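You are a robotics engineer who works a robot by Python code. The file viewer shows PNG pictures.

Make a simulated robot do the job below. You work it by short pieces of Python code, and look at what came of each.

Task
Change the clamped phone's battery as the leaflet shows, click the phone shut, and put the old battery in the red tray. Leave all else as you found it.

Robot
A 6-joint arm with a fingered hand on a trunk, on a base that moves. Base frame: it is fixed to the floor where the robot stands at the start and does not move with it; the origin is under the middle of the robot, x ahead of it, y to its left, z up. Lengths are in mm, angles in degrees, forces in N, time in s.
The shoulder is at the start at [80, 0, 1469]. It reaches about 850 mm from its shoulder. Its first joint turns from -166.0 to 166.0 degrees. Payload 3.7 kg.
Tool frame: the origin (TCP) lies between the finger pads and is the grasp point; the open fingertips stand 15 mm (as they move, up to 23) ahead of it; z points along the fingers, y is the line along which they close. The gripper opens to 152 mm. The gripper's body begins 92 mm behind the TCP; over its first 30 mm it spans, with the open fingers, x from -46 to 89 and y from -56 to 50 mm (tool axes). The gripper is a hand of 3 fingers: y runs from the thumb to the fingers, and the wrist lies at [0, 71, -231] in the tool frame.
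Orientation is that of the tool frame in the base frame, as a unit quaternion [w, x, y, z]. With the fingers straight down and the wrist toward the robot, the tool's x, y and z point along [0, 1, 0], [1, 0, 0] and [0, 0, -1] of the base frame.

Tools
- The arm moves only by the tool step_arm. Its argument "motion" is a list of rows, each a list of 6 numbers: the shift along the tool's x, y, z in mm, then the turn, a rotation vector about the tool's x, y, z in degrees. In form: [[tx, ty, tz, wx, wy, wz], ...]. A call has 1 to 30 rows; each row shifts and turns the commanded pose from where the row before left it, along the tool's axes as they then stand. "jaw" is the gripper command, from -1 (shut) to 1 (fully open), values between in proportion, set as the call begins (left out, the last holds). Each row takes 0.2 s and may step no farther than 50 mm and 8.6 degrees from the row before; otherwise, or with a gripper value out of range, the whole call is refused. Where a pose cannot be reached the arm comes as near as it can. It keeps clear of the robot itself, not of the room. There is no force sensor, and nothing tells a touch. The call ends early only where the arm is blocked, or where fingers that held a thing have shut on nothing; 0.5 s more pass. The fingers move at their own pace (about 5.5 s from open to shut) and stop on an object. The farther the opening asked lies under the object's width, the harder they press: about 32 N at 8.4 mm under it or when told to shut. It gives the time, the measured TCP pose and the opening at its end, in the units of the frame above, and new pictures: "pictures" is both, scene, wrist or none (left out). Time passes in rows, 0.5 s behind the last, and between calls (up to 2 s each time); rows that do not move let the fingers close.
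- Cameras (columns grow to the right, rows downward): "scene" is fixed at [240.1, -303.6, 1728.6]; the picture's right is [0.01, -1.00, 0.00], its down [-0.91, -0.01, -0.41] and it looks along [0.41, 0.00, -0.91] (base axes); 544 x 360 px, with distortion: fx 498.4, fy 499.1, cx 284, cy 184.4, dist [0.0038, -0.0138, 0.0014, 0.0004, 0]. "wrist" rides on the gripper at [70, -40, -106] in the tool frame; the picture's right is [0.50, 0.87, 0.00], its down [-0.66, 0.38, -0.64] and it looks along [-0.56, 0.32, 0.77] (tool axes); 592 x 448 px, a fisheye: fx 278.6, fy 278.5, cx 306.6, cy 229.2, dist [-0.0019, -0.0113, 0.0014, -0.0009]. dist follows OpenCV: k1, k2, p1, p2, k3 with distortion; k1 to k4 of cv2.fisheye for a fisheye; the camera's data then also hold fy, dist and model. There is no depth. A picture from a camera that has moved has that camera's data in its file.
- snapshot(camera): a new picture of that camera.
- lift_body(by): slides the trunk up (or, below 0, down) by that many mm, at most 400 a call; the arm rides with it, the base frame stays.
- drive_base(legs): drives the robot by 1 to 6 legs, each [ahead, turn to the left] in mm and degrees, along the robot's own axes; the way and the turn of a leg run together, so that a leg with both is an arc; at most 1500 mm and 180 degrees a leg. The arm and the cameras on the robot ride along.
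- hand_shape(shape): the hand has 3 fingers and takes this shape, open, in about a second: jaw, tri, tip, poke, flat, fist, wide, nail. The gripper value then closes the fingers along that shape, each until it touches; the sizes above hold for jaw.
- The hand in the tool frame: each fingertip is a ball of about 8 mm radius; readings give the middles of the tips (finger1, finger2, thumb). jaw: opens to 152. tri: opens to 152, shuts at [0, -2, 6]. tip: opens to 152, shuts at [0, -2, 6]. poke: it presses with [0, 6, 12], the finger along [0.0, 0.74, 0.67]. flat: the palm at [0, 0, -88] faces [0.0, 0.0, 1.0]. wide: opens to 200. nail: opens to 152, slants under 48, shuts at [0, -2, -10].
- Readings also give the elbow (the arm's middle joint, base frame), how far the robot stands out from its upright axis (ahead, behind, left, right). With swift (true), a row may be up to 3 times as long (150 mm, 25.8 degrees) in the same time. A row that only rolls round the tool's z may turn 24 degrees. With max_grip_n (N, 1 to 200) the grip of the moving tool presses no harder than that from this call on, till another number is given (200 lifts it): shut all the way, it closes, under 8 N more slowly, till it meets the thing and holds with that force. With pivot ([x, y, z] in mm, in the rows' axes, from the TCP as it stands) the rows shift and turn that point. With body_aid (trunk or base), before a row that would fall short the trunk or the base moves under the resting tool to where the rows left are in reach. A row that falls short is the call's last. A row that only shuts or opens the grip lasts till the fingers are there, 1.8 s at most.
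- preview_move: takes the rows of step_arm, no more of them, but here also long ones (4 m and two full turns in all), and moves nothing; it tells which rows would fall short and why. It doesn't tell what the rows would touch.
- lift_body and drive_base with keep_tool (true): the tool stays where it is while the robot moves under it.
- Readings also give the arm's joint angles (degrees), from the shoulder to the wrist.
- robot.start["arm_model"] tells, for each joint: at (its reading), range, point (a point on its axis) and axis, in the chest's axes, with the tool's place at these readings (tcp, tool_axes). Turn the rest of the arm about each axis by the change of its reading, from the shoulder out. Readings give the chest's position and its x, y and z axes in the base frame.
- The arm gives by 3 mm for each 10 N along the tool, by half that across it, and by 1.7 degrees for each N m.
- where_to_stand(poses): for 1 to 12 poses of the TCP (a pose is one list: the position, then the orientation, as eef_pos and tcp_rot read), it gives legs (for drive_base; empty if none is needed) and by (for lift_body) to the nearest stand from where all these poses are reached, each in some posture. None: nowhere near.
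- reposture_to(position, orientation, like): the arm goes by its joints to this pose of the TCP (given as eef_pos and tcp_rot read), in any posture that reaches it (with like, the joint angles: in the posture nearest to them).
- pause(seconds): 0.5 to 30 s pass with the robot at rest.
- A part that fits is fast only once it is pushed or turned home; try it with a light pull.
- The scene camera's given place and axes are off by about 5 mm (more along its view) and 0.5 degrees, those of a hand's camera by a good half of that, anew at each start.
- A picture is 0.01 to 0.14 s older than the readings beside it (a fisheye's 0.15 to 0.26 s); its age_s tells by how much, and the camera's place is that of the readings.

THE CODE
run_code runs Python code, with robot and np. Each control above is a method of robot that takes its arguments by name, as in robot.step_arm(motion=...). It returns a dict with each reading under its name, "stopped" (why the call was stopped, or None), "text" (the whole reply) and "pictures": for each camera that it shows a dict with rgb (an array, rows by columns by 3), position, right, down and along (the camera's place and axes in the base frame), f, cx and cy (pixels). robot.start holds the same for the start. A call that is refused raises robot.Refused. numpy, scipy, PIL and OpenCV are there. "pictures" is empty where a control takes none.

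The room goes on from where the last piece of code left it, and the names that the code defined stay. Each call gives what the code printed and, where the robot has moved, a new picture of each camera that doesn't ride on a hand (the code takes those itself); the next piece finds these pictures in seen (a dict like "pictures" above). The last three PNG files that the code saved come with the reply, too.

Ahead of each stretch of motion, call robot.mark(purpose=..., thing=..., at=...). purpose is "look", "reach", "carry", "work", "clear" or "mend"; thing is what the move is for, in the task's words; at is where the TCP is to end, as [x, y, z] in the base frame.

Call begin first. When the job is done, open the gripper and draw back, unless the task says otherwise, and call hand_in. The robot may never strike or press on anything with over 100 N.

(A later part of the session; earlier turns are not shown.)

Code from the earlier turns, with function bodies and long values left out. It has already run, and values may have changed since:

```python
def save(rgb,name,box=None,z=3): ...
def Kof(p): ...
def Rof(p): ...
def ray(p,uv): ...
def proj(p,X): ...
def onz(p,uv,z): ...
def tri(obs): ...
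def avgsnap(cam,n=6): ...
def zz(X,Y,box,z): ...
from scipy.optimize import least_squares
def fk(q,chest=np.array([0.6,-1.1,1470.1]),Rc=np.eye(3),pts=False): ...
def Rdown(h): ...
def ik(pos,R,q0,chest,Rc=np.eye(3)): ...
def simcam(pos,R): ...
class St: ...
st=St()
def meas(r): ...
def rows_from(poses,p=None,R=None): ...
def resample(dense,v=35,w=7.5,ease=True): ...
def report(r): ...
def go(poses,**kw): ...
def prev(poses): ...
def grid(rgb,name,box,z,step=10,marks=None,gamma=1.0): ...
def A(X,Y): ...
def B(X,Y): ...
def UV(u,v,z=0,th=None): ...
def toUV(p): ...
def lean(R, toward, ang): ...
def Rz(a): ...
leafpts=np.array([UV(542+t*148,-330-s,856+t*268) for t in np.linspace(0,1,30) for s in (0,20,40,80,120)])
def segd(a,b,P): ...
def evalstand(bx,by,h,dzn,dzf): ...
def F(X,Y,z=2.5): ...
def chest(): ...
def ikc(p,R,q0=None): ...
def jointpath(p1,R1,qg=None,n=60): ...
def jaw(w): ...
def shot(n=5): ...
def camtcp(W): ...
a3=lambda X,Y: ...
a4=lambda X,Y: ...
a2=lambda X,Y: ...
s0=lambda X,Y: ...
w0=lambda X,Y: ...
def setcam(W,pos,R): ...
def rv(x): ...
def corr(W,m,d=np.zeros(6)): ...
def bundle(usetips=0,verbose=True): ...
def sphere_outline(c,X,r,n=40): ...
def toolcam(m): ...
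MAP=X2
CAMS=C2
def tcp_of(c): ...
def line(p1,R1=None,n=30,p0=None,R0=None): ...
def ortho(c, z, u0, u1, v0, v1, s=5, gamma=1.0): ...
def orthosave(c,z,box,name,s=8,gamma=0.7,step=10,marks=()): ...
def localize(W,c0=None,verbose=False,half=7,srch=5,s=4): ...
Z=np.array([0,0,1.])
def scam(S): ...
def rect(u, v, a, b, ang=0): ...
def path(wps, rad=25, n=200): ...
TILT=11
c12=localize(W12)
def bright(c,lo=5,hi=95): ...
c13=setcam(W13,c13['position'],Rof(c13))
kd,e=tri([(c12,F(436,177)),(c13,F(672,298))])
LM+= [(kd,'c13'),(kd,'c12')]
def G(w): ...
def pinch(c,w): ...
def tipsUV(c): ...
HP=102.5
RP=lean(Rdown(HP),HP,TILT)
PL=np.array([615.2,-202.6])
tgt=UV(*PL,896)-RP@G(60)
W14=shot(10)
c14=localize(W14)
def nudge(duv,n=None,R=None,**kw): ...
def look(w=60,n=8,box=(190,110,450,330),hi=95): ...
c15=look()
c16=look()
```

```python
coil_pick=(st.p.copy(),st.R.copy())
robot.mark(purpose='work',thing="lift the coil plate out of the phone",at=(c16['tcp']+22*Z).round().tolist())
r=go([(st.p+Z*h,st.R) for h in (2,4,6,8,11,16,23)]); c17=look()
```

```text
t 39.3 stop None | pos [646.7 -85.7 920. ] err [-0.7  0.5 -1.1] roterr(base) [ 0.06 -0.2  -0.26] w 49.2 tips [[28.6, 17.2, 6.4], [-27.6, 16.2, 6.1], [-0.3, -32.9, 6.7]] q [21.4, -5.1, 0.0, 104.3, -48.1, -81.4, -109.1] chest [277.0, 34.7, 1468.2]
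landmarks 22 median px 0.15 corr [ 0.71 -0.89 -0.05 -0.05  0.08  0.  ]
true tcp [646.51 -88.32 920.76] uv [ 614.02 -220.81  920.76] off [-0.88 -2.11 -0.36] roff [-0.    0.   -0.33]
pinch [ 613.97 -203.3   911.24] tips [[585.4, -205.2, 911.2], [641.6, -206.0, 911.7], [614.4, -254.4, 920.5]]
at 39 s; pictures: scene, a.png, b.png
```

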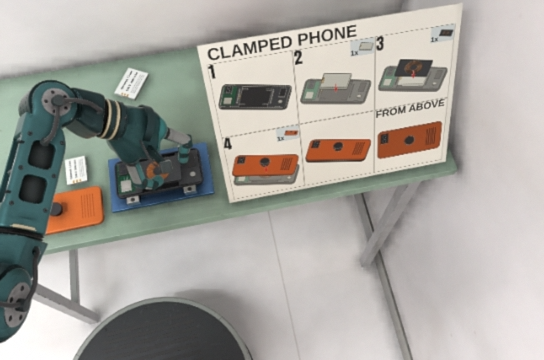

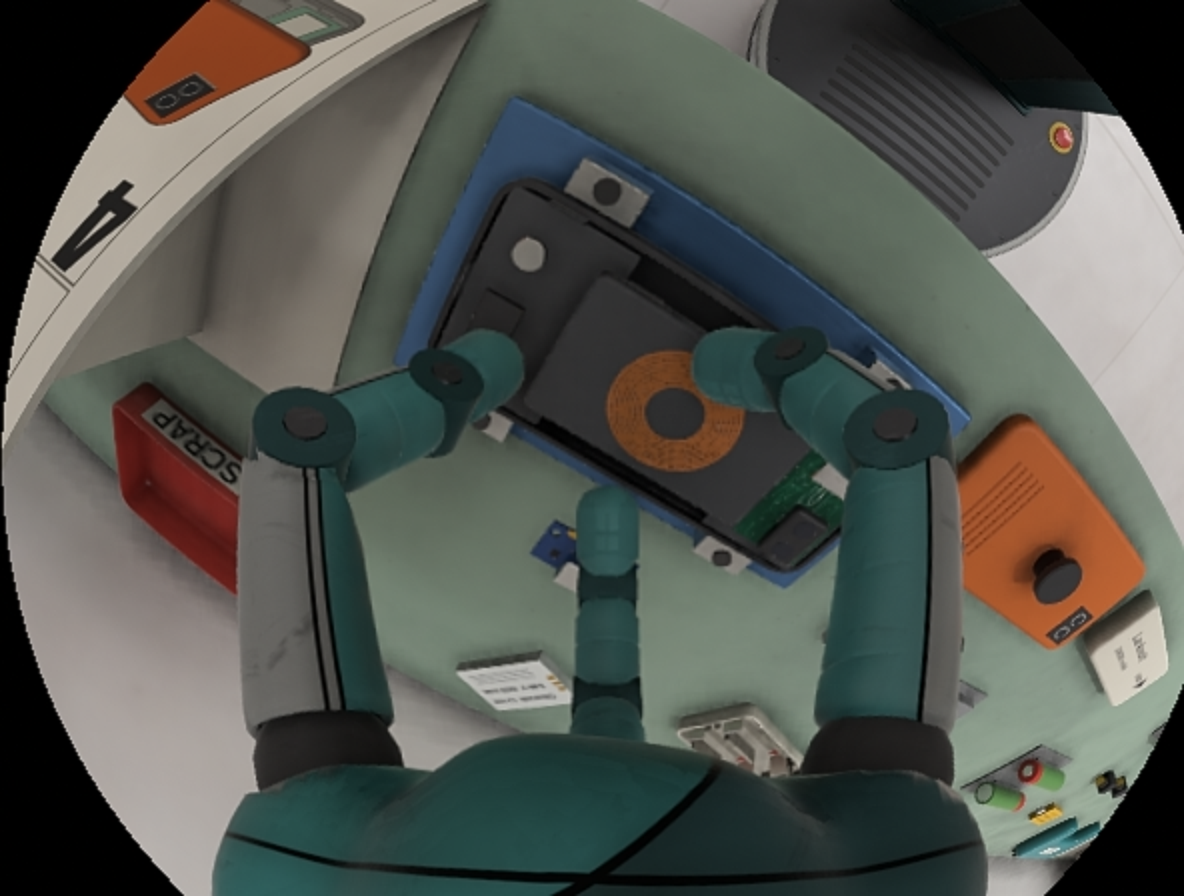

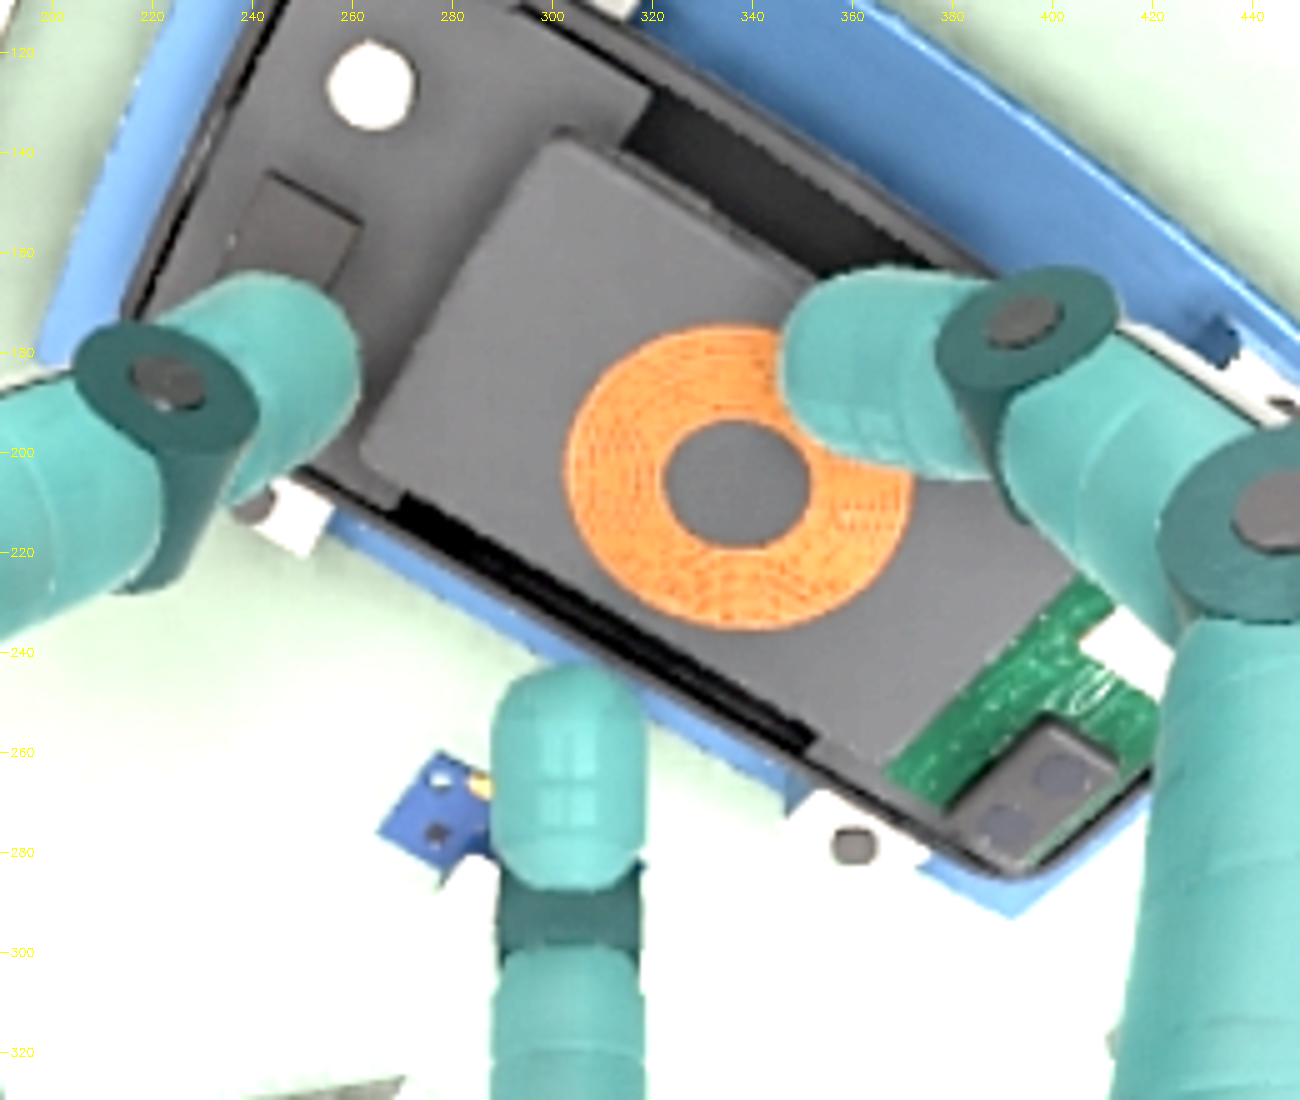

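```python
print('coil centre now',toUV(onz(c17,zz(737,484,(190,110),5),888.9)))
robot.mark(purpose='mend',thing="the coil plate in the phone",at=c16['tcp'].round().tolist())
pg=coil_pick[0]+UV(0.3,1.5,0)
r=go([(pg+Z*h,st.R) for h in (19,13,7,3,0,-2)],jaw=jaw(66)); c18=look()
r=go([(st.p,st.R)],jaw=jaw(42),max_grip_n=40); c19=look()
```

```text
coil centre now [ 615.15 -202.83  888.9 ]
t 41.0 stop None | pos [648.  -84.3 901. ] err [0.6 0.4 4.9] roterr(base) [ 0.11 -0.64 -0.1 ] w 65.4 tips [[34.2, 20.3, 6.7], [-34.3, 18.9, 4.9], [-0.5, -40.2, 6.3]] q [21.2, -4.8, 0.0, 99.4, -48.5, -78.1, -105.4] chest [275.0, 36.3, 1469.4]
landmarks 22 median px 0.16 corr [-0.38  0.54  1.38 -0.34  0.04 -0.04]
true tcp [648.6  -86.08 900.61] uv [ 616.53 -219.05  900.61] off [ 1.23 -1.41  4.5 ] roff [-0.1  -0.43 -0.21]
pinch [ 616.51 -201.58  891.04] tips [[582.3, -200.6, 889.9], [650.8, -201.3, 892.4], [617.2, -259.7, 902.2]]
t 46.1 stop None | pos [647.9 -84.7 899.1] err [ 0.5 -0.   3. ] roterr(base) [ 0.05 -0.07 -0.15] w 58.8 tips [[33.3, 18.8, 4.8], [-30.4, 17.7, 4.7], [-0.1, -35.3, 4.8]] q [21.1, -4.6, 0.0, 98.9, -48.6, -78.4, -105.4] chest [275.5, 36.3, 1469.3]
landmarks 20 median px 0.17 corr [-0.78 -0.34  0.43 -0.09  0.09  0.02]
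true tcp [647.94 -86.35 898.47] uv [ 615.83 -219.18  898.47] off [ 0.57 -1.67  2.35] roff [ 0.    0.07 -0.22]
pinch [ 615.73 -201.67  888.96] tips [[582.4, -201.8, 890.2], [646.1, -202.5, 890.4], [616.1, -254.7, 900.5]]
at 49 s; pictures: scene, a.png, b.png
```

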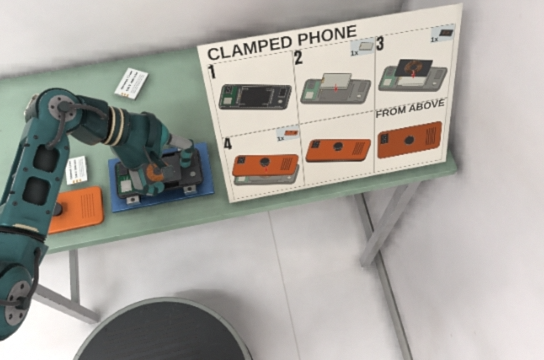

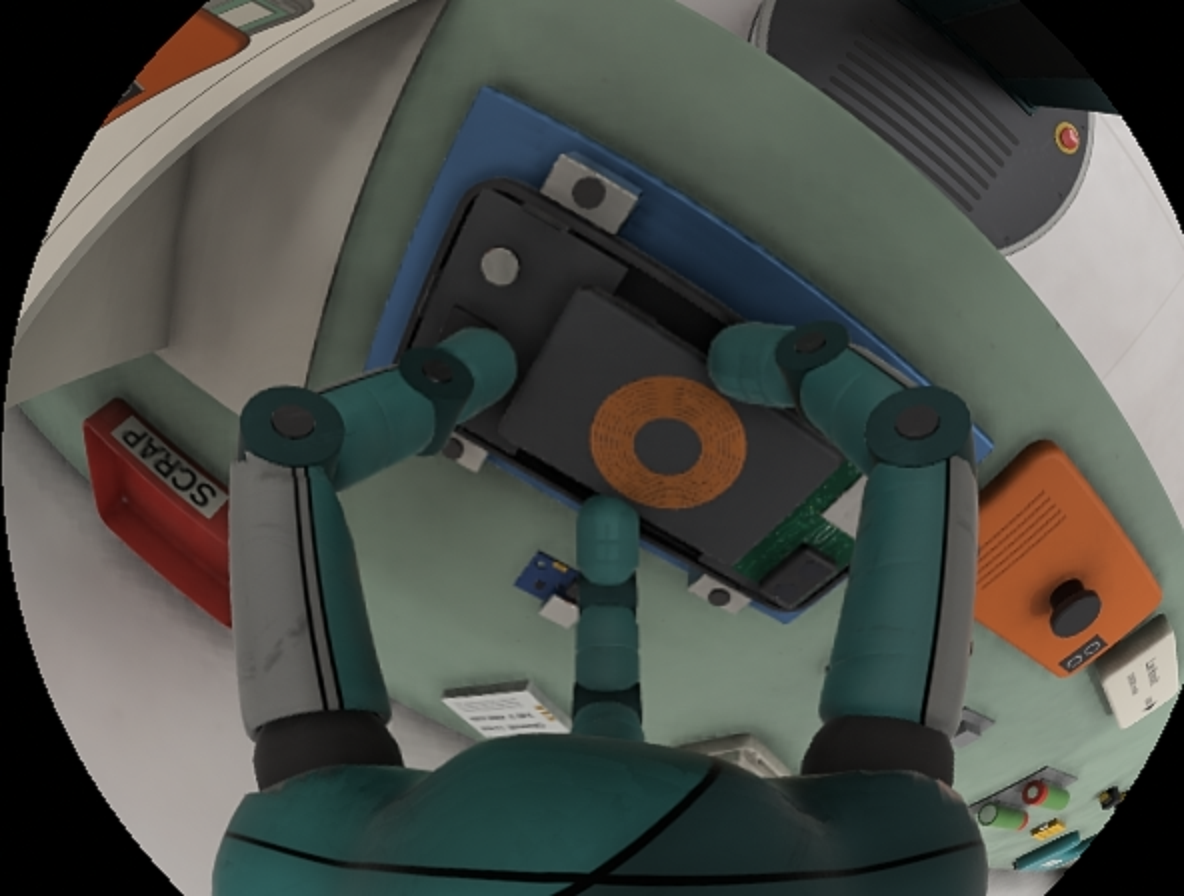

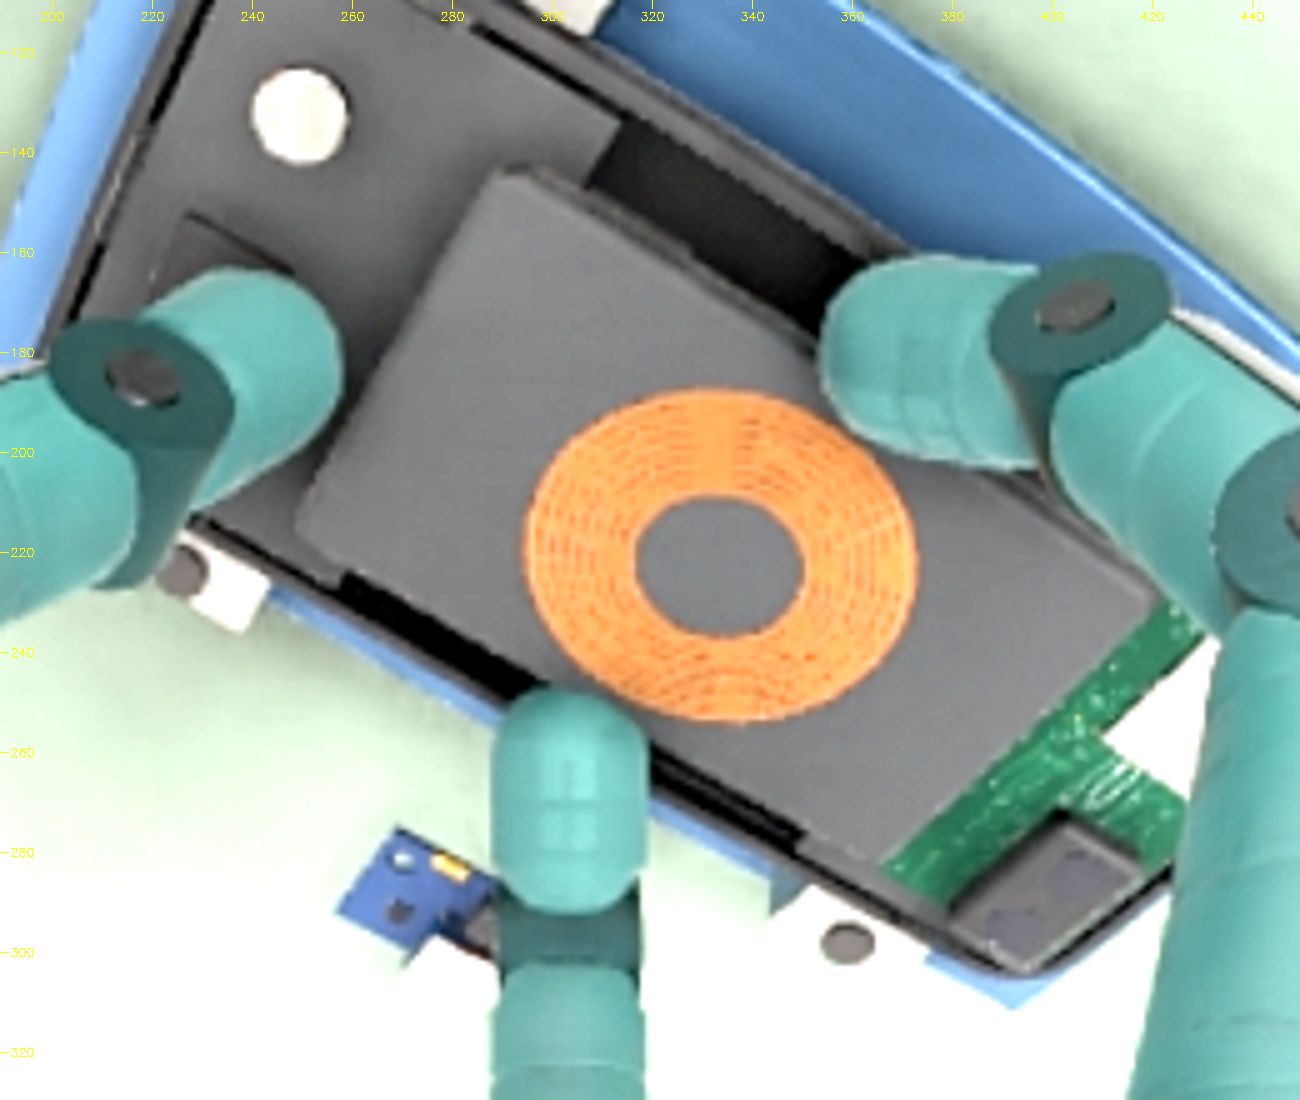

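```python
def coilfit(c,x0=None,verbose=True):
    # pose of the coil plate from the two rims of its copper ring
    im=c['rgb'].astype(float); s=(im[...,0]-im[...,2])/(im.sum(2)/3+20)
    from scipy.ndimage import map_coordinates
    x=np.array([615.15,-202.7,888.9,0,0.]) if x0 is None else np.array(x0,float)
    t=np.linspace(0,2*np.pi,90,endpoint=False)
    def pts(x,rad,t):
        Rm=rv([x[3],x[4],0]); P=np.stack([rad*np.cos(t),rad*np.sin(t),0*t*rad],-1)@Rm.T+x[:3]; return UV(P[...,0],P[...,1],P[...,2]).T
    for rng in (5,3,1.5):
        ob=[]
        for rad,sg in ((RO,-1),(RI,1)):
            for a in t:
                d=np.linspace(-rng,rng,41); px=proj(c,pts(x,rad+d,np.full(41,a))); v=map_coordinates(s,[px[:,1],px[:,0]],order=1)
                if sg<0: v=v[::-1];px=px[::-1]
                if not(abs(v[0])<0.12 and v[-1]>0.5 and v.min()>-0.12): continue
                th=(v[0]+v[-8:].mean())/2; k=np.argmax(v>th); f=(th-v[k-1])/(v[k]-v[k-1]); ob.append((rad,ray(c,px[k-1]*(1-f)+px[k]*f)[1]))
        if len(ob)<20: print('ring not found',len(ob)); return None
        rads=np.array([o[0] for o in ob]); D=np.array([toUV(o[1]) for o in ob]); o=toUV(c['position'])
        def res(x):
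            n=rv([x[3],x[4],0])[:,2]; P=o+D*(((x[:3]-o)@n)/(D@n))[:,None]; return np.linalg.norm(P-x[:3],axis=1)-rads
        if verbose=='cal': print([ (res(x)[rads==q]).mean() for q in (RO,RI)]); continue
        sol=least_squares(res,x,loss='soft_l1',f_scale=0.15); x=sol.x
    if verbose is True: print('coil u,v,z,tilt',x.round(2),'n',len(ob),'rms',np.std(sol.fun).round(2))
    return x
RO,RI=21.25,8.85
for c in (c13,c14,c15): coilfit(c,verbose='cal')
for c in (c13,c14,c15,c16,c17,c18,c19): coilfit(c)
coil_pick=(st.p.copy(),st.R.copy())
r=go([(st.p+Z*h,st.R) for h in (2.5,5)]); c20=look(); coilfit(c20)
```

```text
[np.float64(-0.044345738406132006), np.float64(0.05046861584556556)]
[np.float64(-0.022168454218363387), np.float64(0.04145446773146705)]
[np.float64(0.07987013544408461), np.float64(-0.08283481636719717)]
[np.float64(-0.056997483727963344), np.float64(0.09308366172550152)]
[np.float64(-0.058282014220031285), np.float64(0.07131863939199998)]
[np.float64(0.029880573587316897), np.float64(-0.03466328572770521)]
[np.float64(-0.07963747434533144), np.float64(0.08353189368155106)]
[np.float64(-0.07701527386902604), np.float64(0.07512053963945436)]
[np.float64(0.017703639008077626), np.float64(-0.0317131824468922)]
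coil u,v,z,tilt [ 615.2  -202.56  889.47   -0.27    0.04] n 180 rms 0.09
coil u,v,z,tilt [ 615.21 -202.61  889.22   -0.54    0.03] n 180 rms 0.07
coil u,v,z,tilt [ 615.27 -202.6   889.02   -0.33   -0.01] n 180 rms 0.07
coil u,v,z,tilt [ 615.28 -202.63  889.03   -0.37   -0.32] n 171 rms 0.07
coil u,v,z,tilt [ 615.47 -202.63  888.81    0.22   -0.1 ] n 162 rms 0.1
coil u,v,z,tilt [ 615.25 -202.58  889.1    -0.36    0.05] n 180 rms 0.05
coil u,v,z,tilt [ 615.29 -202.62  888.89   -0.37   -0.24] n 175 rms 0.07
t 51.2 stop None | pos [647.4 -86.4 901.3] err [ 0.  -1.7  0.2] roterr(base) [ 0.05 -0.07 -0.15] w 58.0 tips [[31.5, 19.5, 5.9], [-30.4, 17.7, 4.7], [-0.1, -35.3, 4.8]] q [21.2, -4.8, 0.0, 99.7, -48.5, -78.6, -105.8] chest [277.1, 35.0, 1468.2]
landmarks 20 median px 0.17 corr [-0.59 -0.55  0.87 -0.16  0.18  0.08]
true tcp [647.28 -86.78 900.68] uv [ 615.09 -219.46  900.68] off [-0.09 -2.11 -0.44] roff [-0.07  0.14 -0.21]
pinch [ 614.98 -201.96  891.15] tips [[583.5, -201.6, 891.2], [645.4, -202.8, 892.6], [615.4, -255.0, 902.7]]
coil u,v,z,tilt [ 615.19 -202.69  889.15   -0.36   -0.05] n 174 rms 0.06
at 54 s; pictures: scene, a.png, b.png
```

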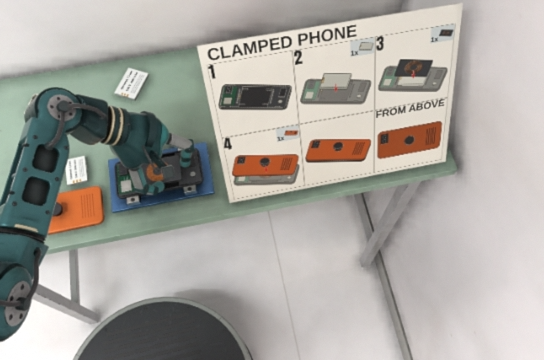

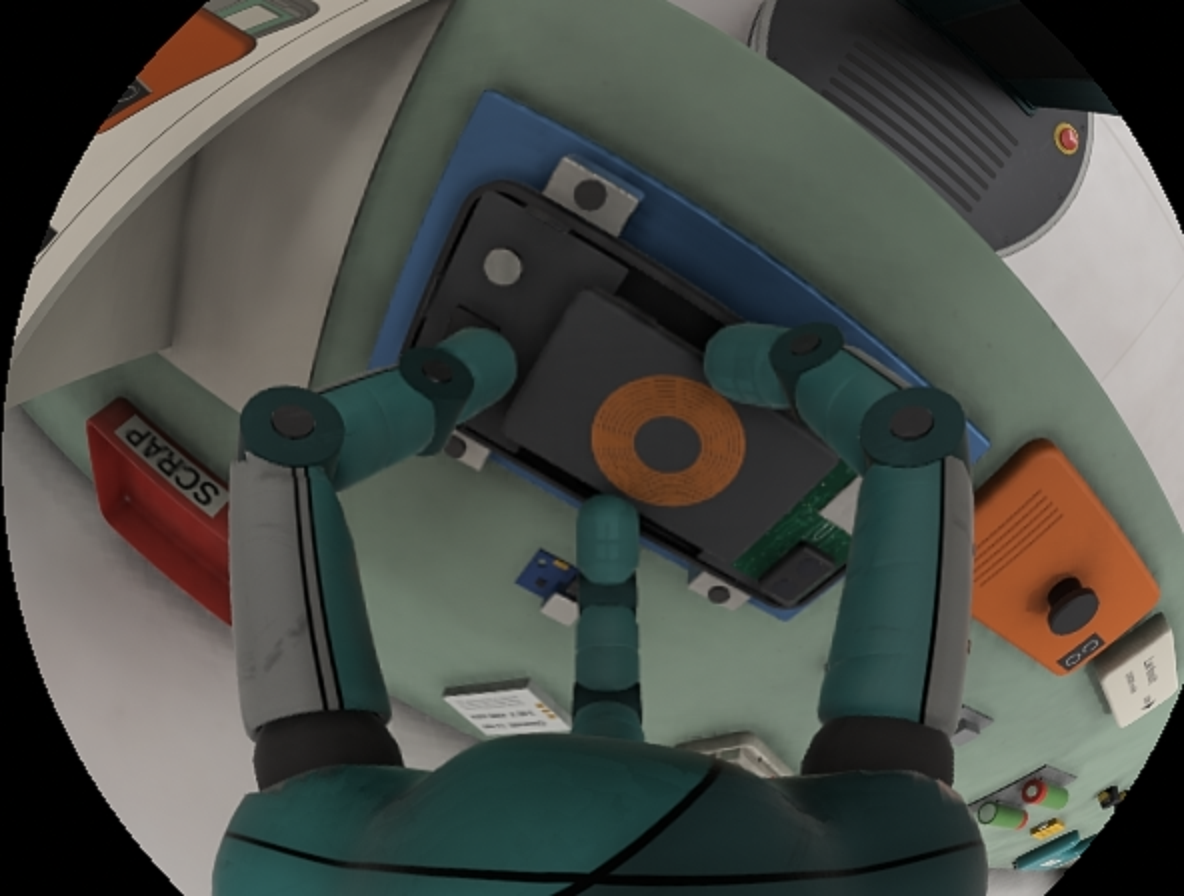

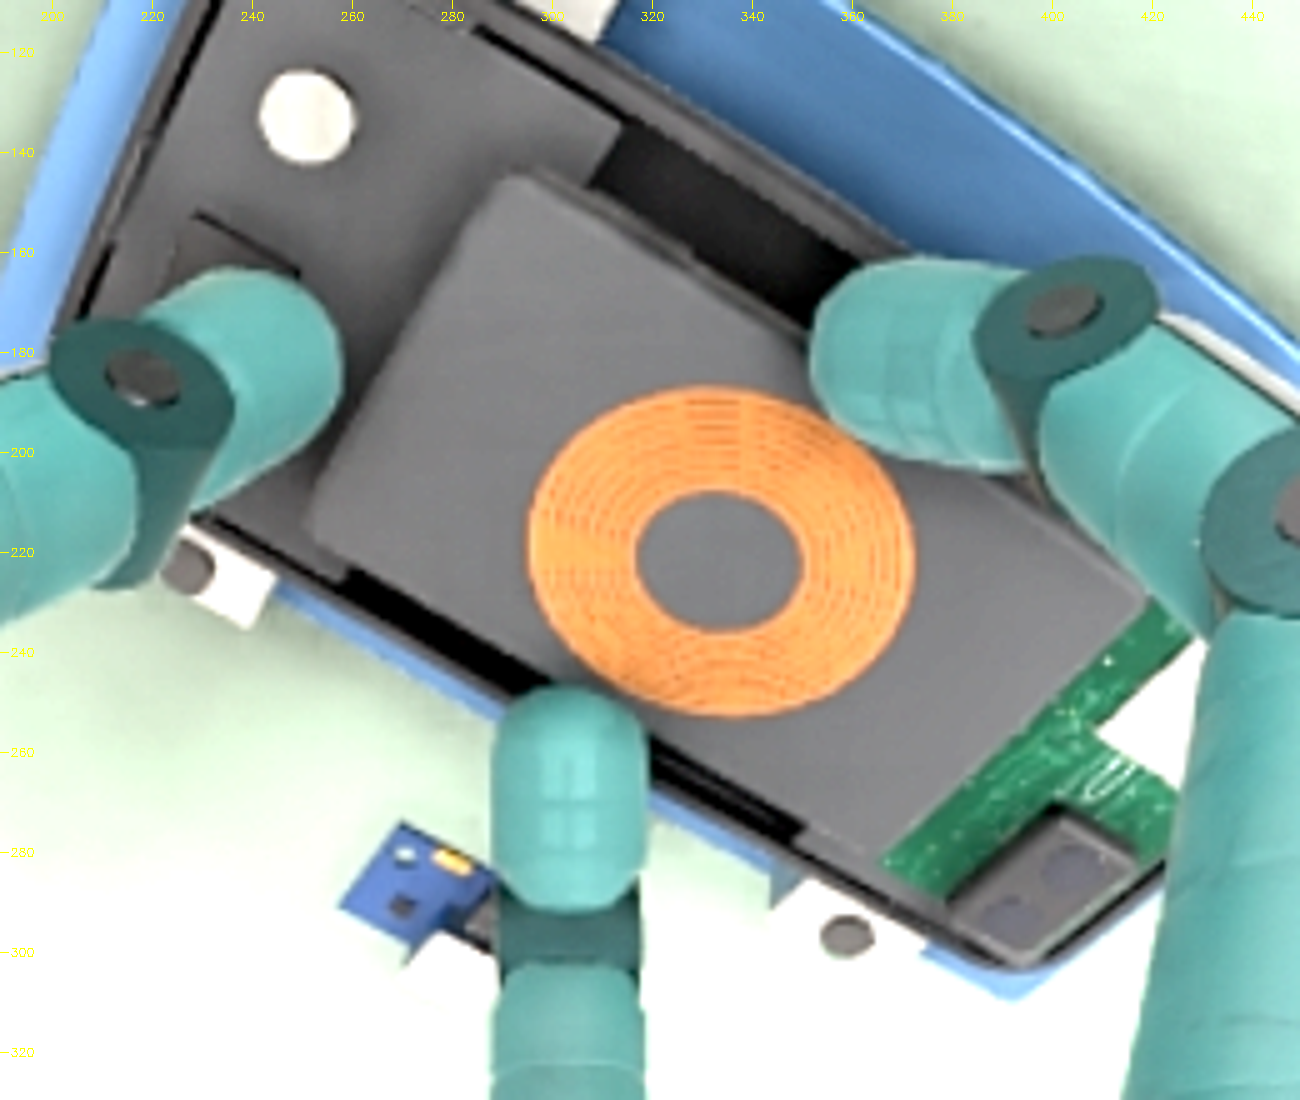

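```python
r=go([(st.p-Z*h,st.R) for h in (1,3,4)],jaw=jaw(61)); c21=look()
r=go([(st.p,st.R)],jaw=-1,max_grip_n=200); c22=look(); coilfit(c22); print(r['text'])
```

```text
t 56.6 stop None | pos [647.7 -84.4 900.7] err [0.3 0.3 3.6] roterr(base) [ 0.05 -0.07 -0.15] w 60.0 tips [[32.8, 19.6, 6.2], [-31.6, 18.3, 5.5], [0.2, -39.2, 6.1]] q [21.1, -4.7, 0.0, 99.3, -48.7, -78.5, -105.5] chest [276.2, 35.3, 1469.9]
landmarks 22 median px 0.21 corr [ 0.52 -0.8   0.34 -0.06  0.09  0.06]
true tcp [647.36 -86.75 899.79] uv [ 615.18 -219.45  899.79] off [-0.01 -2.08  2.67] roff [-0.09  0.09 -0.18]
pinch [ 615.07 -201.96  890.25] tips [[582.3, -201.6, 890.0], [646.7, -202.4, 890.8], [615.2, -259.1, 901.3]]
t 58.4 stop None | pos [647.3 -86.2 899.5] err [-0.1 -1.5  2.4] roterr(base) [-0.18 -0.1  -0.16] w 41.2 tips [[32.3, 19.3, 4.5], [-31.0, 18.5, 5.3], [-0.1, -15.8, 4.5]] q [21.1, -4.8, 0.0, 99.3, -48.8, -78.3, -105.4] chest [276.7, 35.0, 1469.8]
landmarks 22 median px 0.15 corr [-0.5  -0.83  0.78 -0.11  0.07  0.07]
true tcp [647.67 -87.08 899.03] uv [ 615.41 -219.83  899.03] off [ 0.29 -2.4   1.92] roff [ 0.02  0.06 -0.12]
pinch [ 615.28 -202.32  889.53] tips [[583.0, -202.0, 891.0], [646.3, -202.5, 890.3], [615.6, -236.2, 897.6]]
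coil u,v,z,tilt [ 615.27 -202.7   888.82   -0.17   -0.22] n 173 rms 0.07
time: 58.4
eef_pos: [647.3, -86.2, 899.5]
tcp_rot: [0.011, -0.107, 0.99, -0.097]
grip_width: 41.2
shape: tip
fingertips: [[32.3, 19.3, 4.5], [-31.0, 18.5, 5.3], [-0.1, -15.8, 4.5]]
joint angles: [21.1, -4.8, 0.0, 99.3, -48.8, -78.3, -105.4]
elbow: [361.7, 57.5, 1125.5]
joints allow a turn about the tool's z of: [60.0, -50.0]
trunk travel left (down, up): [-830.0, 10.0]
robot x, y, heading: [275.9, 33.1, 14.7]
stands out: [399.0, 268.0, 304.0, 304.0]
chest position: [276.7, 35.0, 1469.8]
chest axes: [[0.9673, 0.2534, 0.0004], [-0.2534, 0.9673, -0.0001], [-0.0004, 0.0, 1.0]]
at 61 s; pictures: scene, a.png, b.png
```

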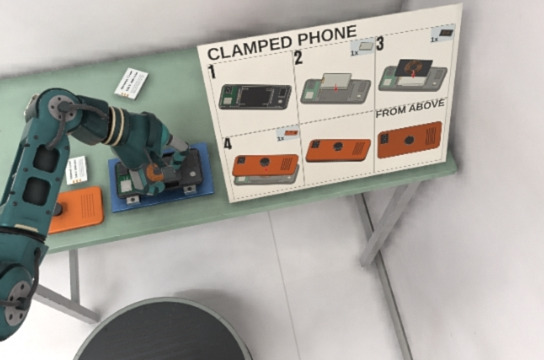

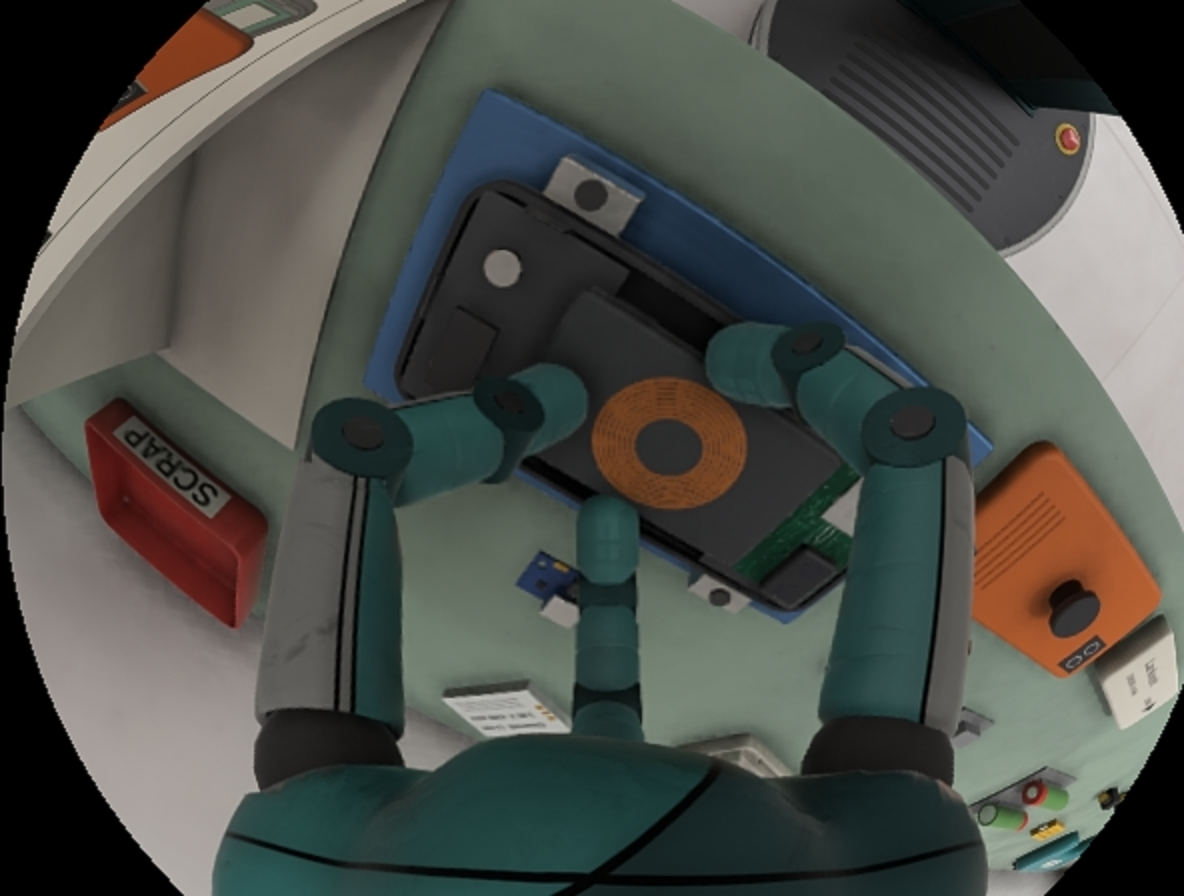

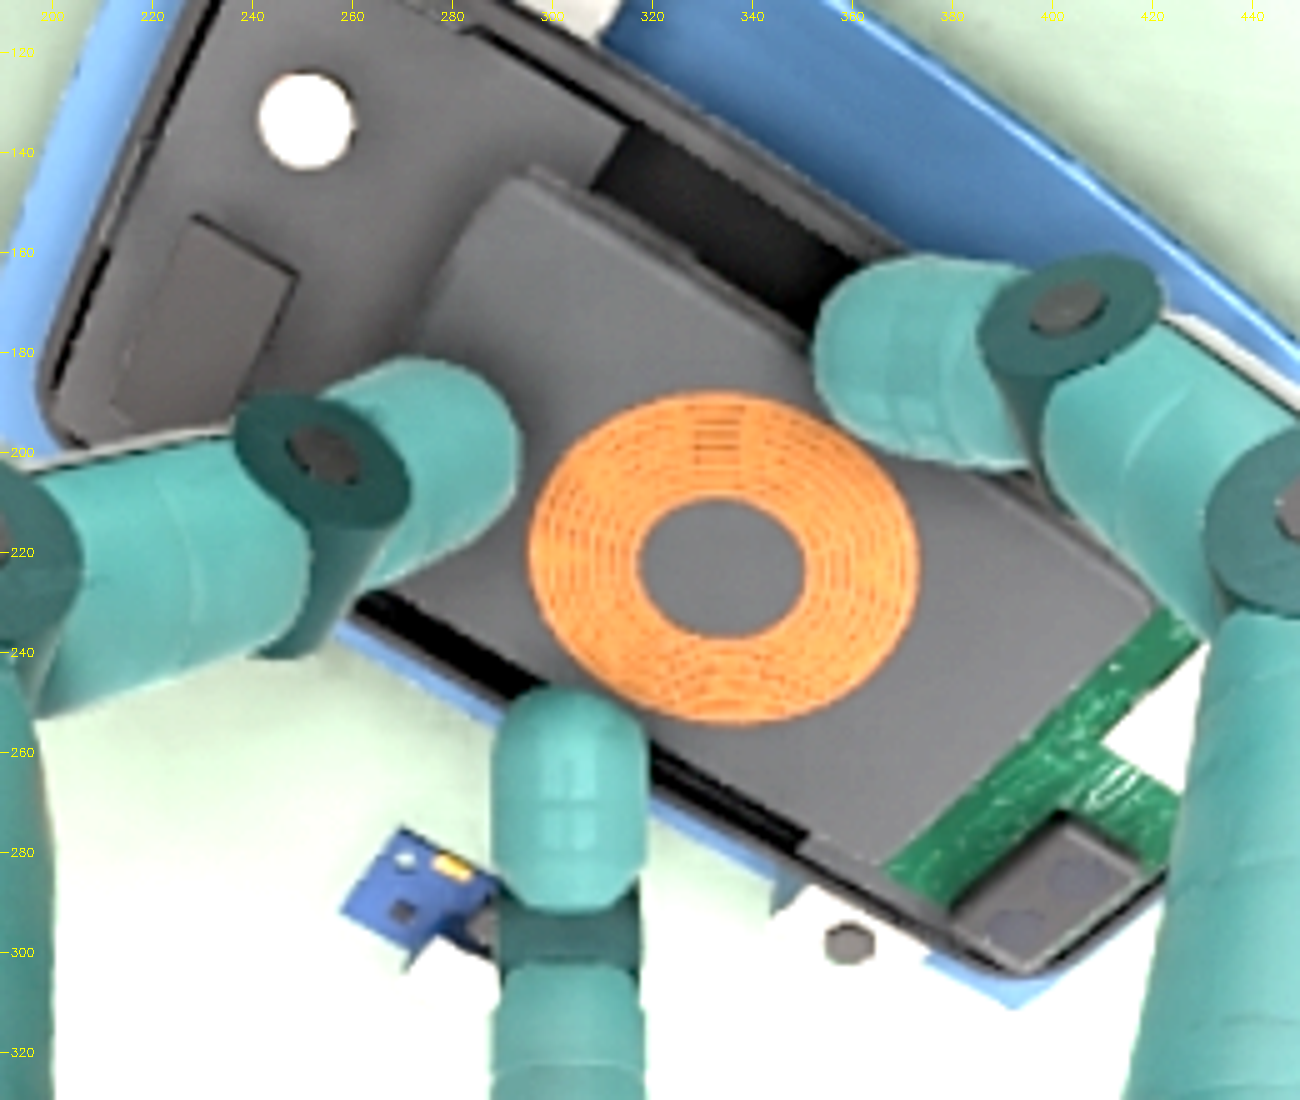

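```python
coil_pick=(st.p.copy(),st.R.copy())
robot.mark(purpose='work',thing="lift the coil plate out of the phone",at=(c22['tcp']+20*Z).round().tolist())
r=go([(st.p+Z*h,st.R) for h in (3,6)]); c23=look(); coilfit(c23)
```

```text
t 62.0 stop None | pos [647.3 -84.6 903.6] err [-0.1  0.1  0.5] roterr(base) [-0.07 -0.09 -0.16] w 37.9 tips [[29.9, 16.8, 5.5], [-28.7, 16.9, 5.3], [-0.6, -14.5, 4.3]] q [21.1, -4.8, 0.0, 100.4, -48.5, -79.2, -106.3] chest [277.5, 36.2, 1469.3]
landmarks 23 median px 0.15 corr [-0.47 -0.91 -0.2  -0.04  0.16  0.06]
true tcp [647.54 -86.7  903.97] uv [ 615.37 -219.44  903.97] off [ 0.17 -2.02  0.86] roff [-0.03  0.1  -0.15]
pinch [ 615.25 -201.93  894.46] tips [[585.4, -204.2, 895.4], [644.0, -203.7, 895.5], [616.1, -234.5, 902.5]]
coil u,v,z,tilt [ 615.37 -202.56  888.87   -0.13   -0.23] n 139 rms 0.08
at 64 s; pictures: scene, a.png, b.png
```

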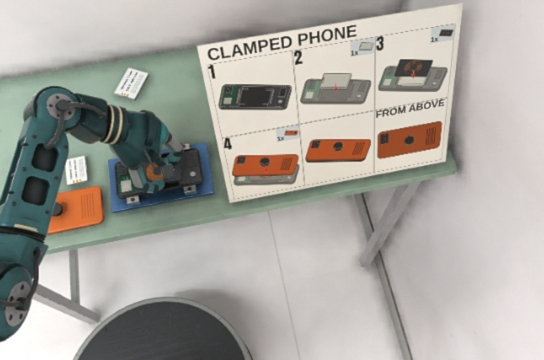

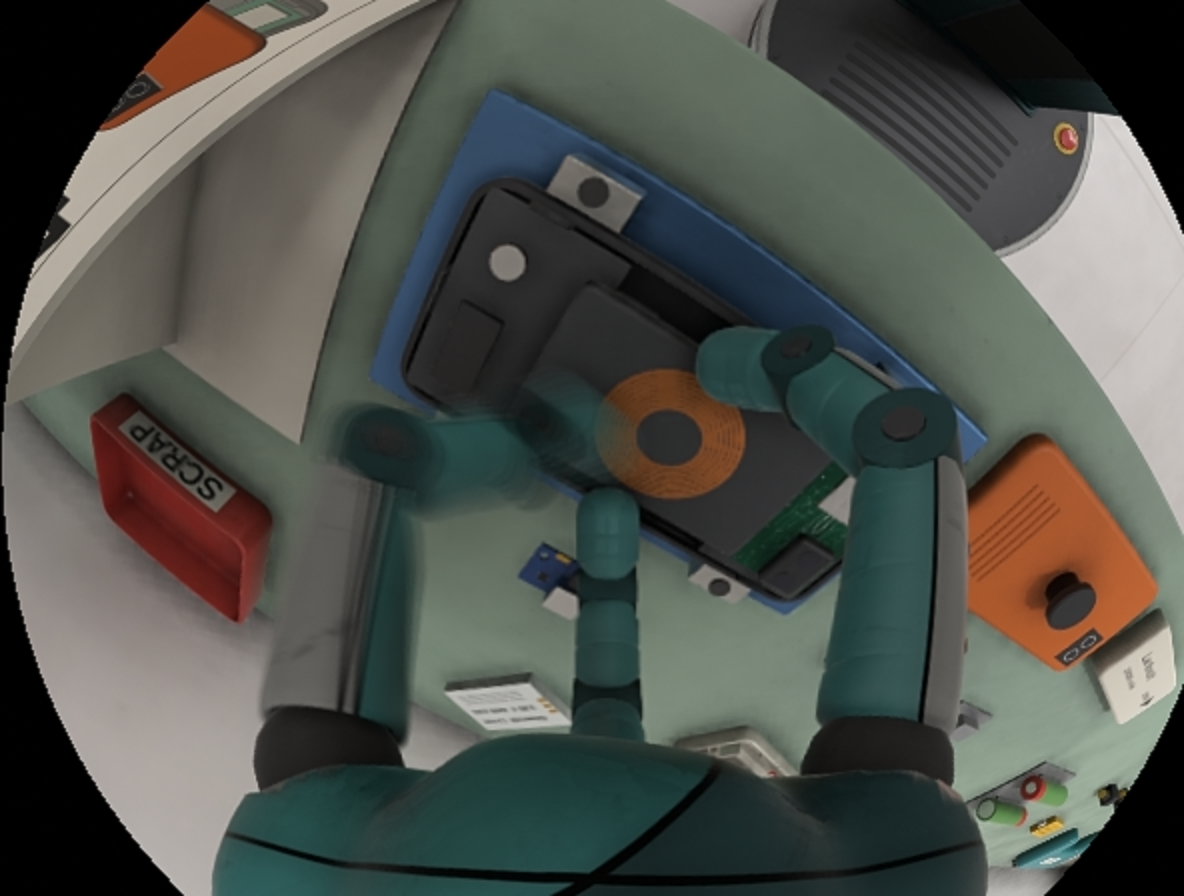

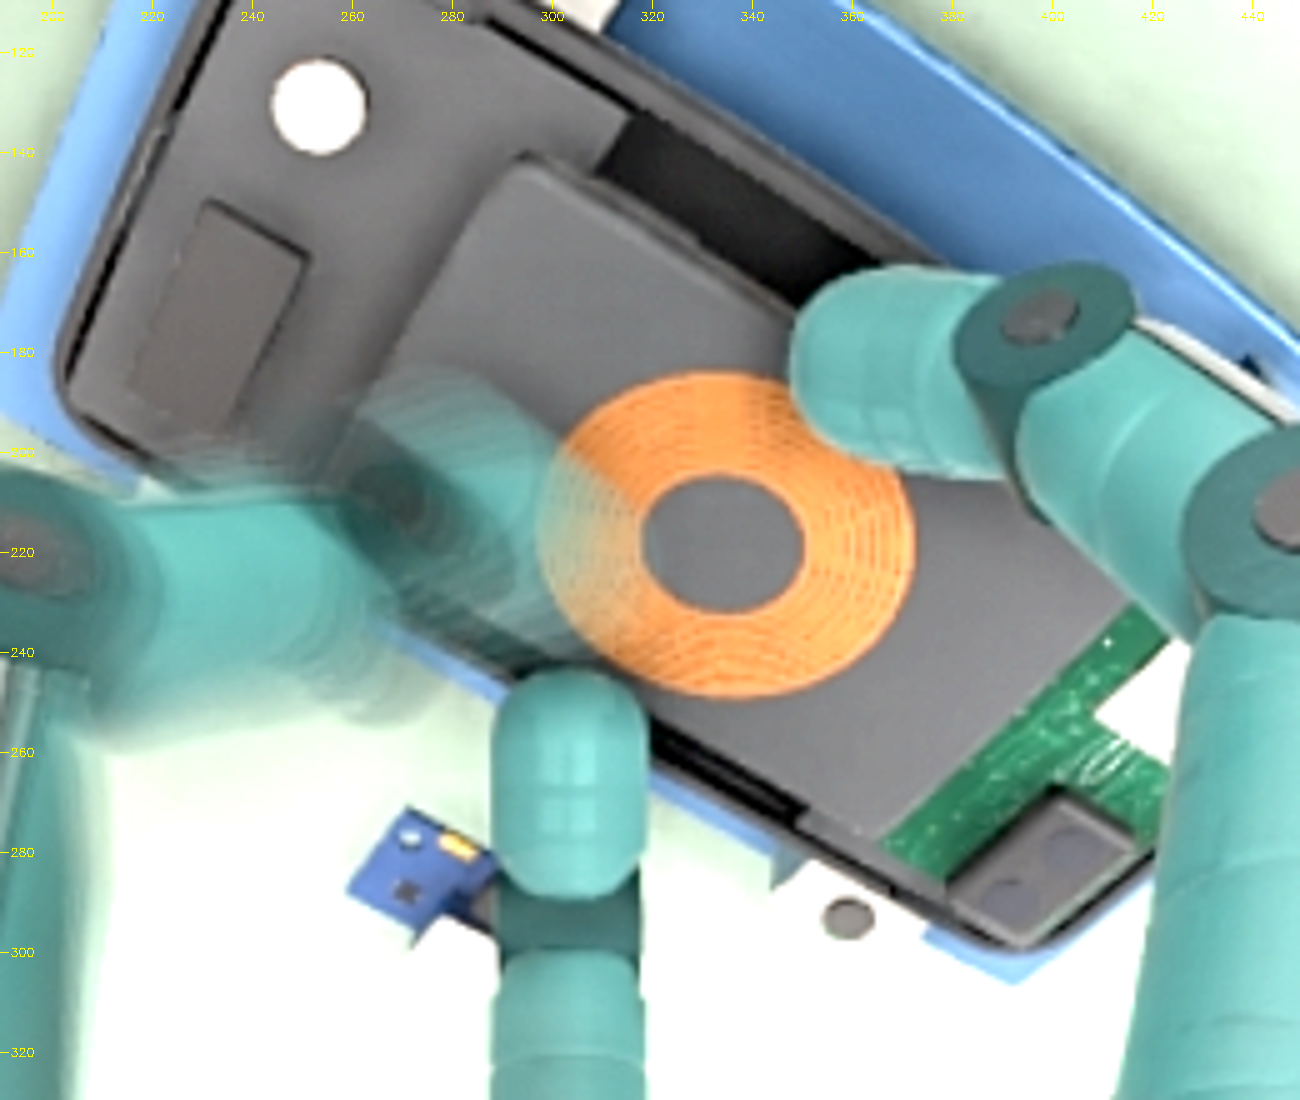

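```python
for h in (42.5,162.5):
    for t in (0,5,9):
        R=lean(Rdown(h),282.5,t)
        for z in (900,925,950):
            q,e=ikc(UV(615,-184,z),R,[21,0,0,90,-30,-90,-60 if h<100 else -165]); P=fk(q,*chest(),True)
            print(h,t,z,q.round(),round(e,1),'leaf',round(segd(P[4],P[5],leafpts)),round(segd(P[5],UV(615,-184,z),leafpts)))
W=shot(1); save(W['rgb'],'a.png',None,2)
orthosave(bright(c14,10,80),888.5,(570,660,-285,-150),'b.png',11,0.9)
```

```text
42.5 0 900 [  26.    6.    0.   90.  -35. -115.  -64.] 11.3 leaf 181 152
42.5 0 925 [  27.    4.    0.   96.  -36. -115.  -68.] 25.8 leaf 184 149
42.5 0 950 [  27.    3.    0.  102.  -37. -115.  -72.] 39.5 leaf 191 147
42.5 5 900 [  29.    8.    0.   88.  -32. -115.  -68.] 12.6 leaf 161 152
42.5 5 925 [  30.    6.    0.   94.  -32. -115.  -72.] 28.0 leaf 165 149
42.5 5 950 [  31.    4.    0.  101.  -33. -115.  -75.] 42.6 leaf 173 147
42.5 9 900 [  31.    9.    0.   86.  -29. -115.  -71.] 13.8 leaf 145 144
42.5 9 925 [  32.    7.    0.   92.  -30. -115.  -74.] 29.9 leaf 149 145
42.5 9 950 [  33.    5.    0.   99.  -30. -115.  -78.] 45.2 leaf 158 146
162.5 0 900 [  30.  -11.    0.  109.   -8.  -57. -172.] 22.0 leaf 235 152
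162.5 0 925 [  29.  -11.    0.  114.   -8.  -63. -172.] 23.6 leaf 242 149
162.5 0 950 [  29.  -11.    0.  119.   -8.  -68. -172.] 25.3 leaf 249 147
162.5 5 900 [  32.  -10.    0.  108.   -5.  -61. -172.] 30.1 leaf 224 152
162.5 5 925 [  32.  -10.    0.  114.   -5.  -66. -172.] 31.0 leaf 230 149
162.5 5 950 [  32.   -9.    0.  118.   -4.  -71. -172.] 31.9 leaf 237 147
162.5 9 900 [  33.   -8.    0.  108.   -2.  -63. -172.] 36.1 leaf 213 152
162.5 9 925 [  34.   -8.    0.  113.   -1.  -69. -172.] 36.4 leaf 219 149
162.5 9 950 [  34.   -7.    0.  117.   -1.  -74. -172.] 36.6 leaf 225 147
at 66 s; pictures: a.png, b.png
```

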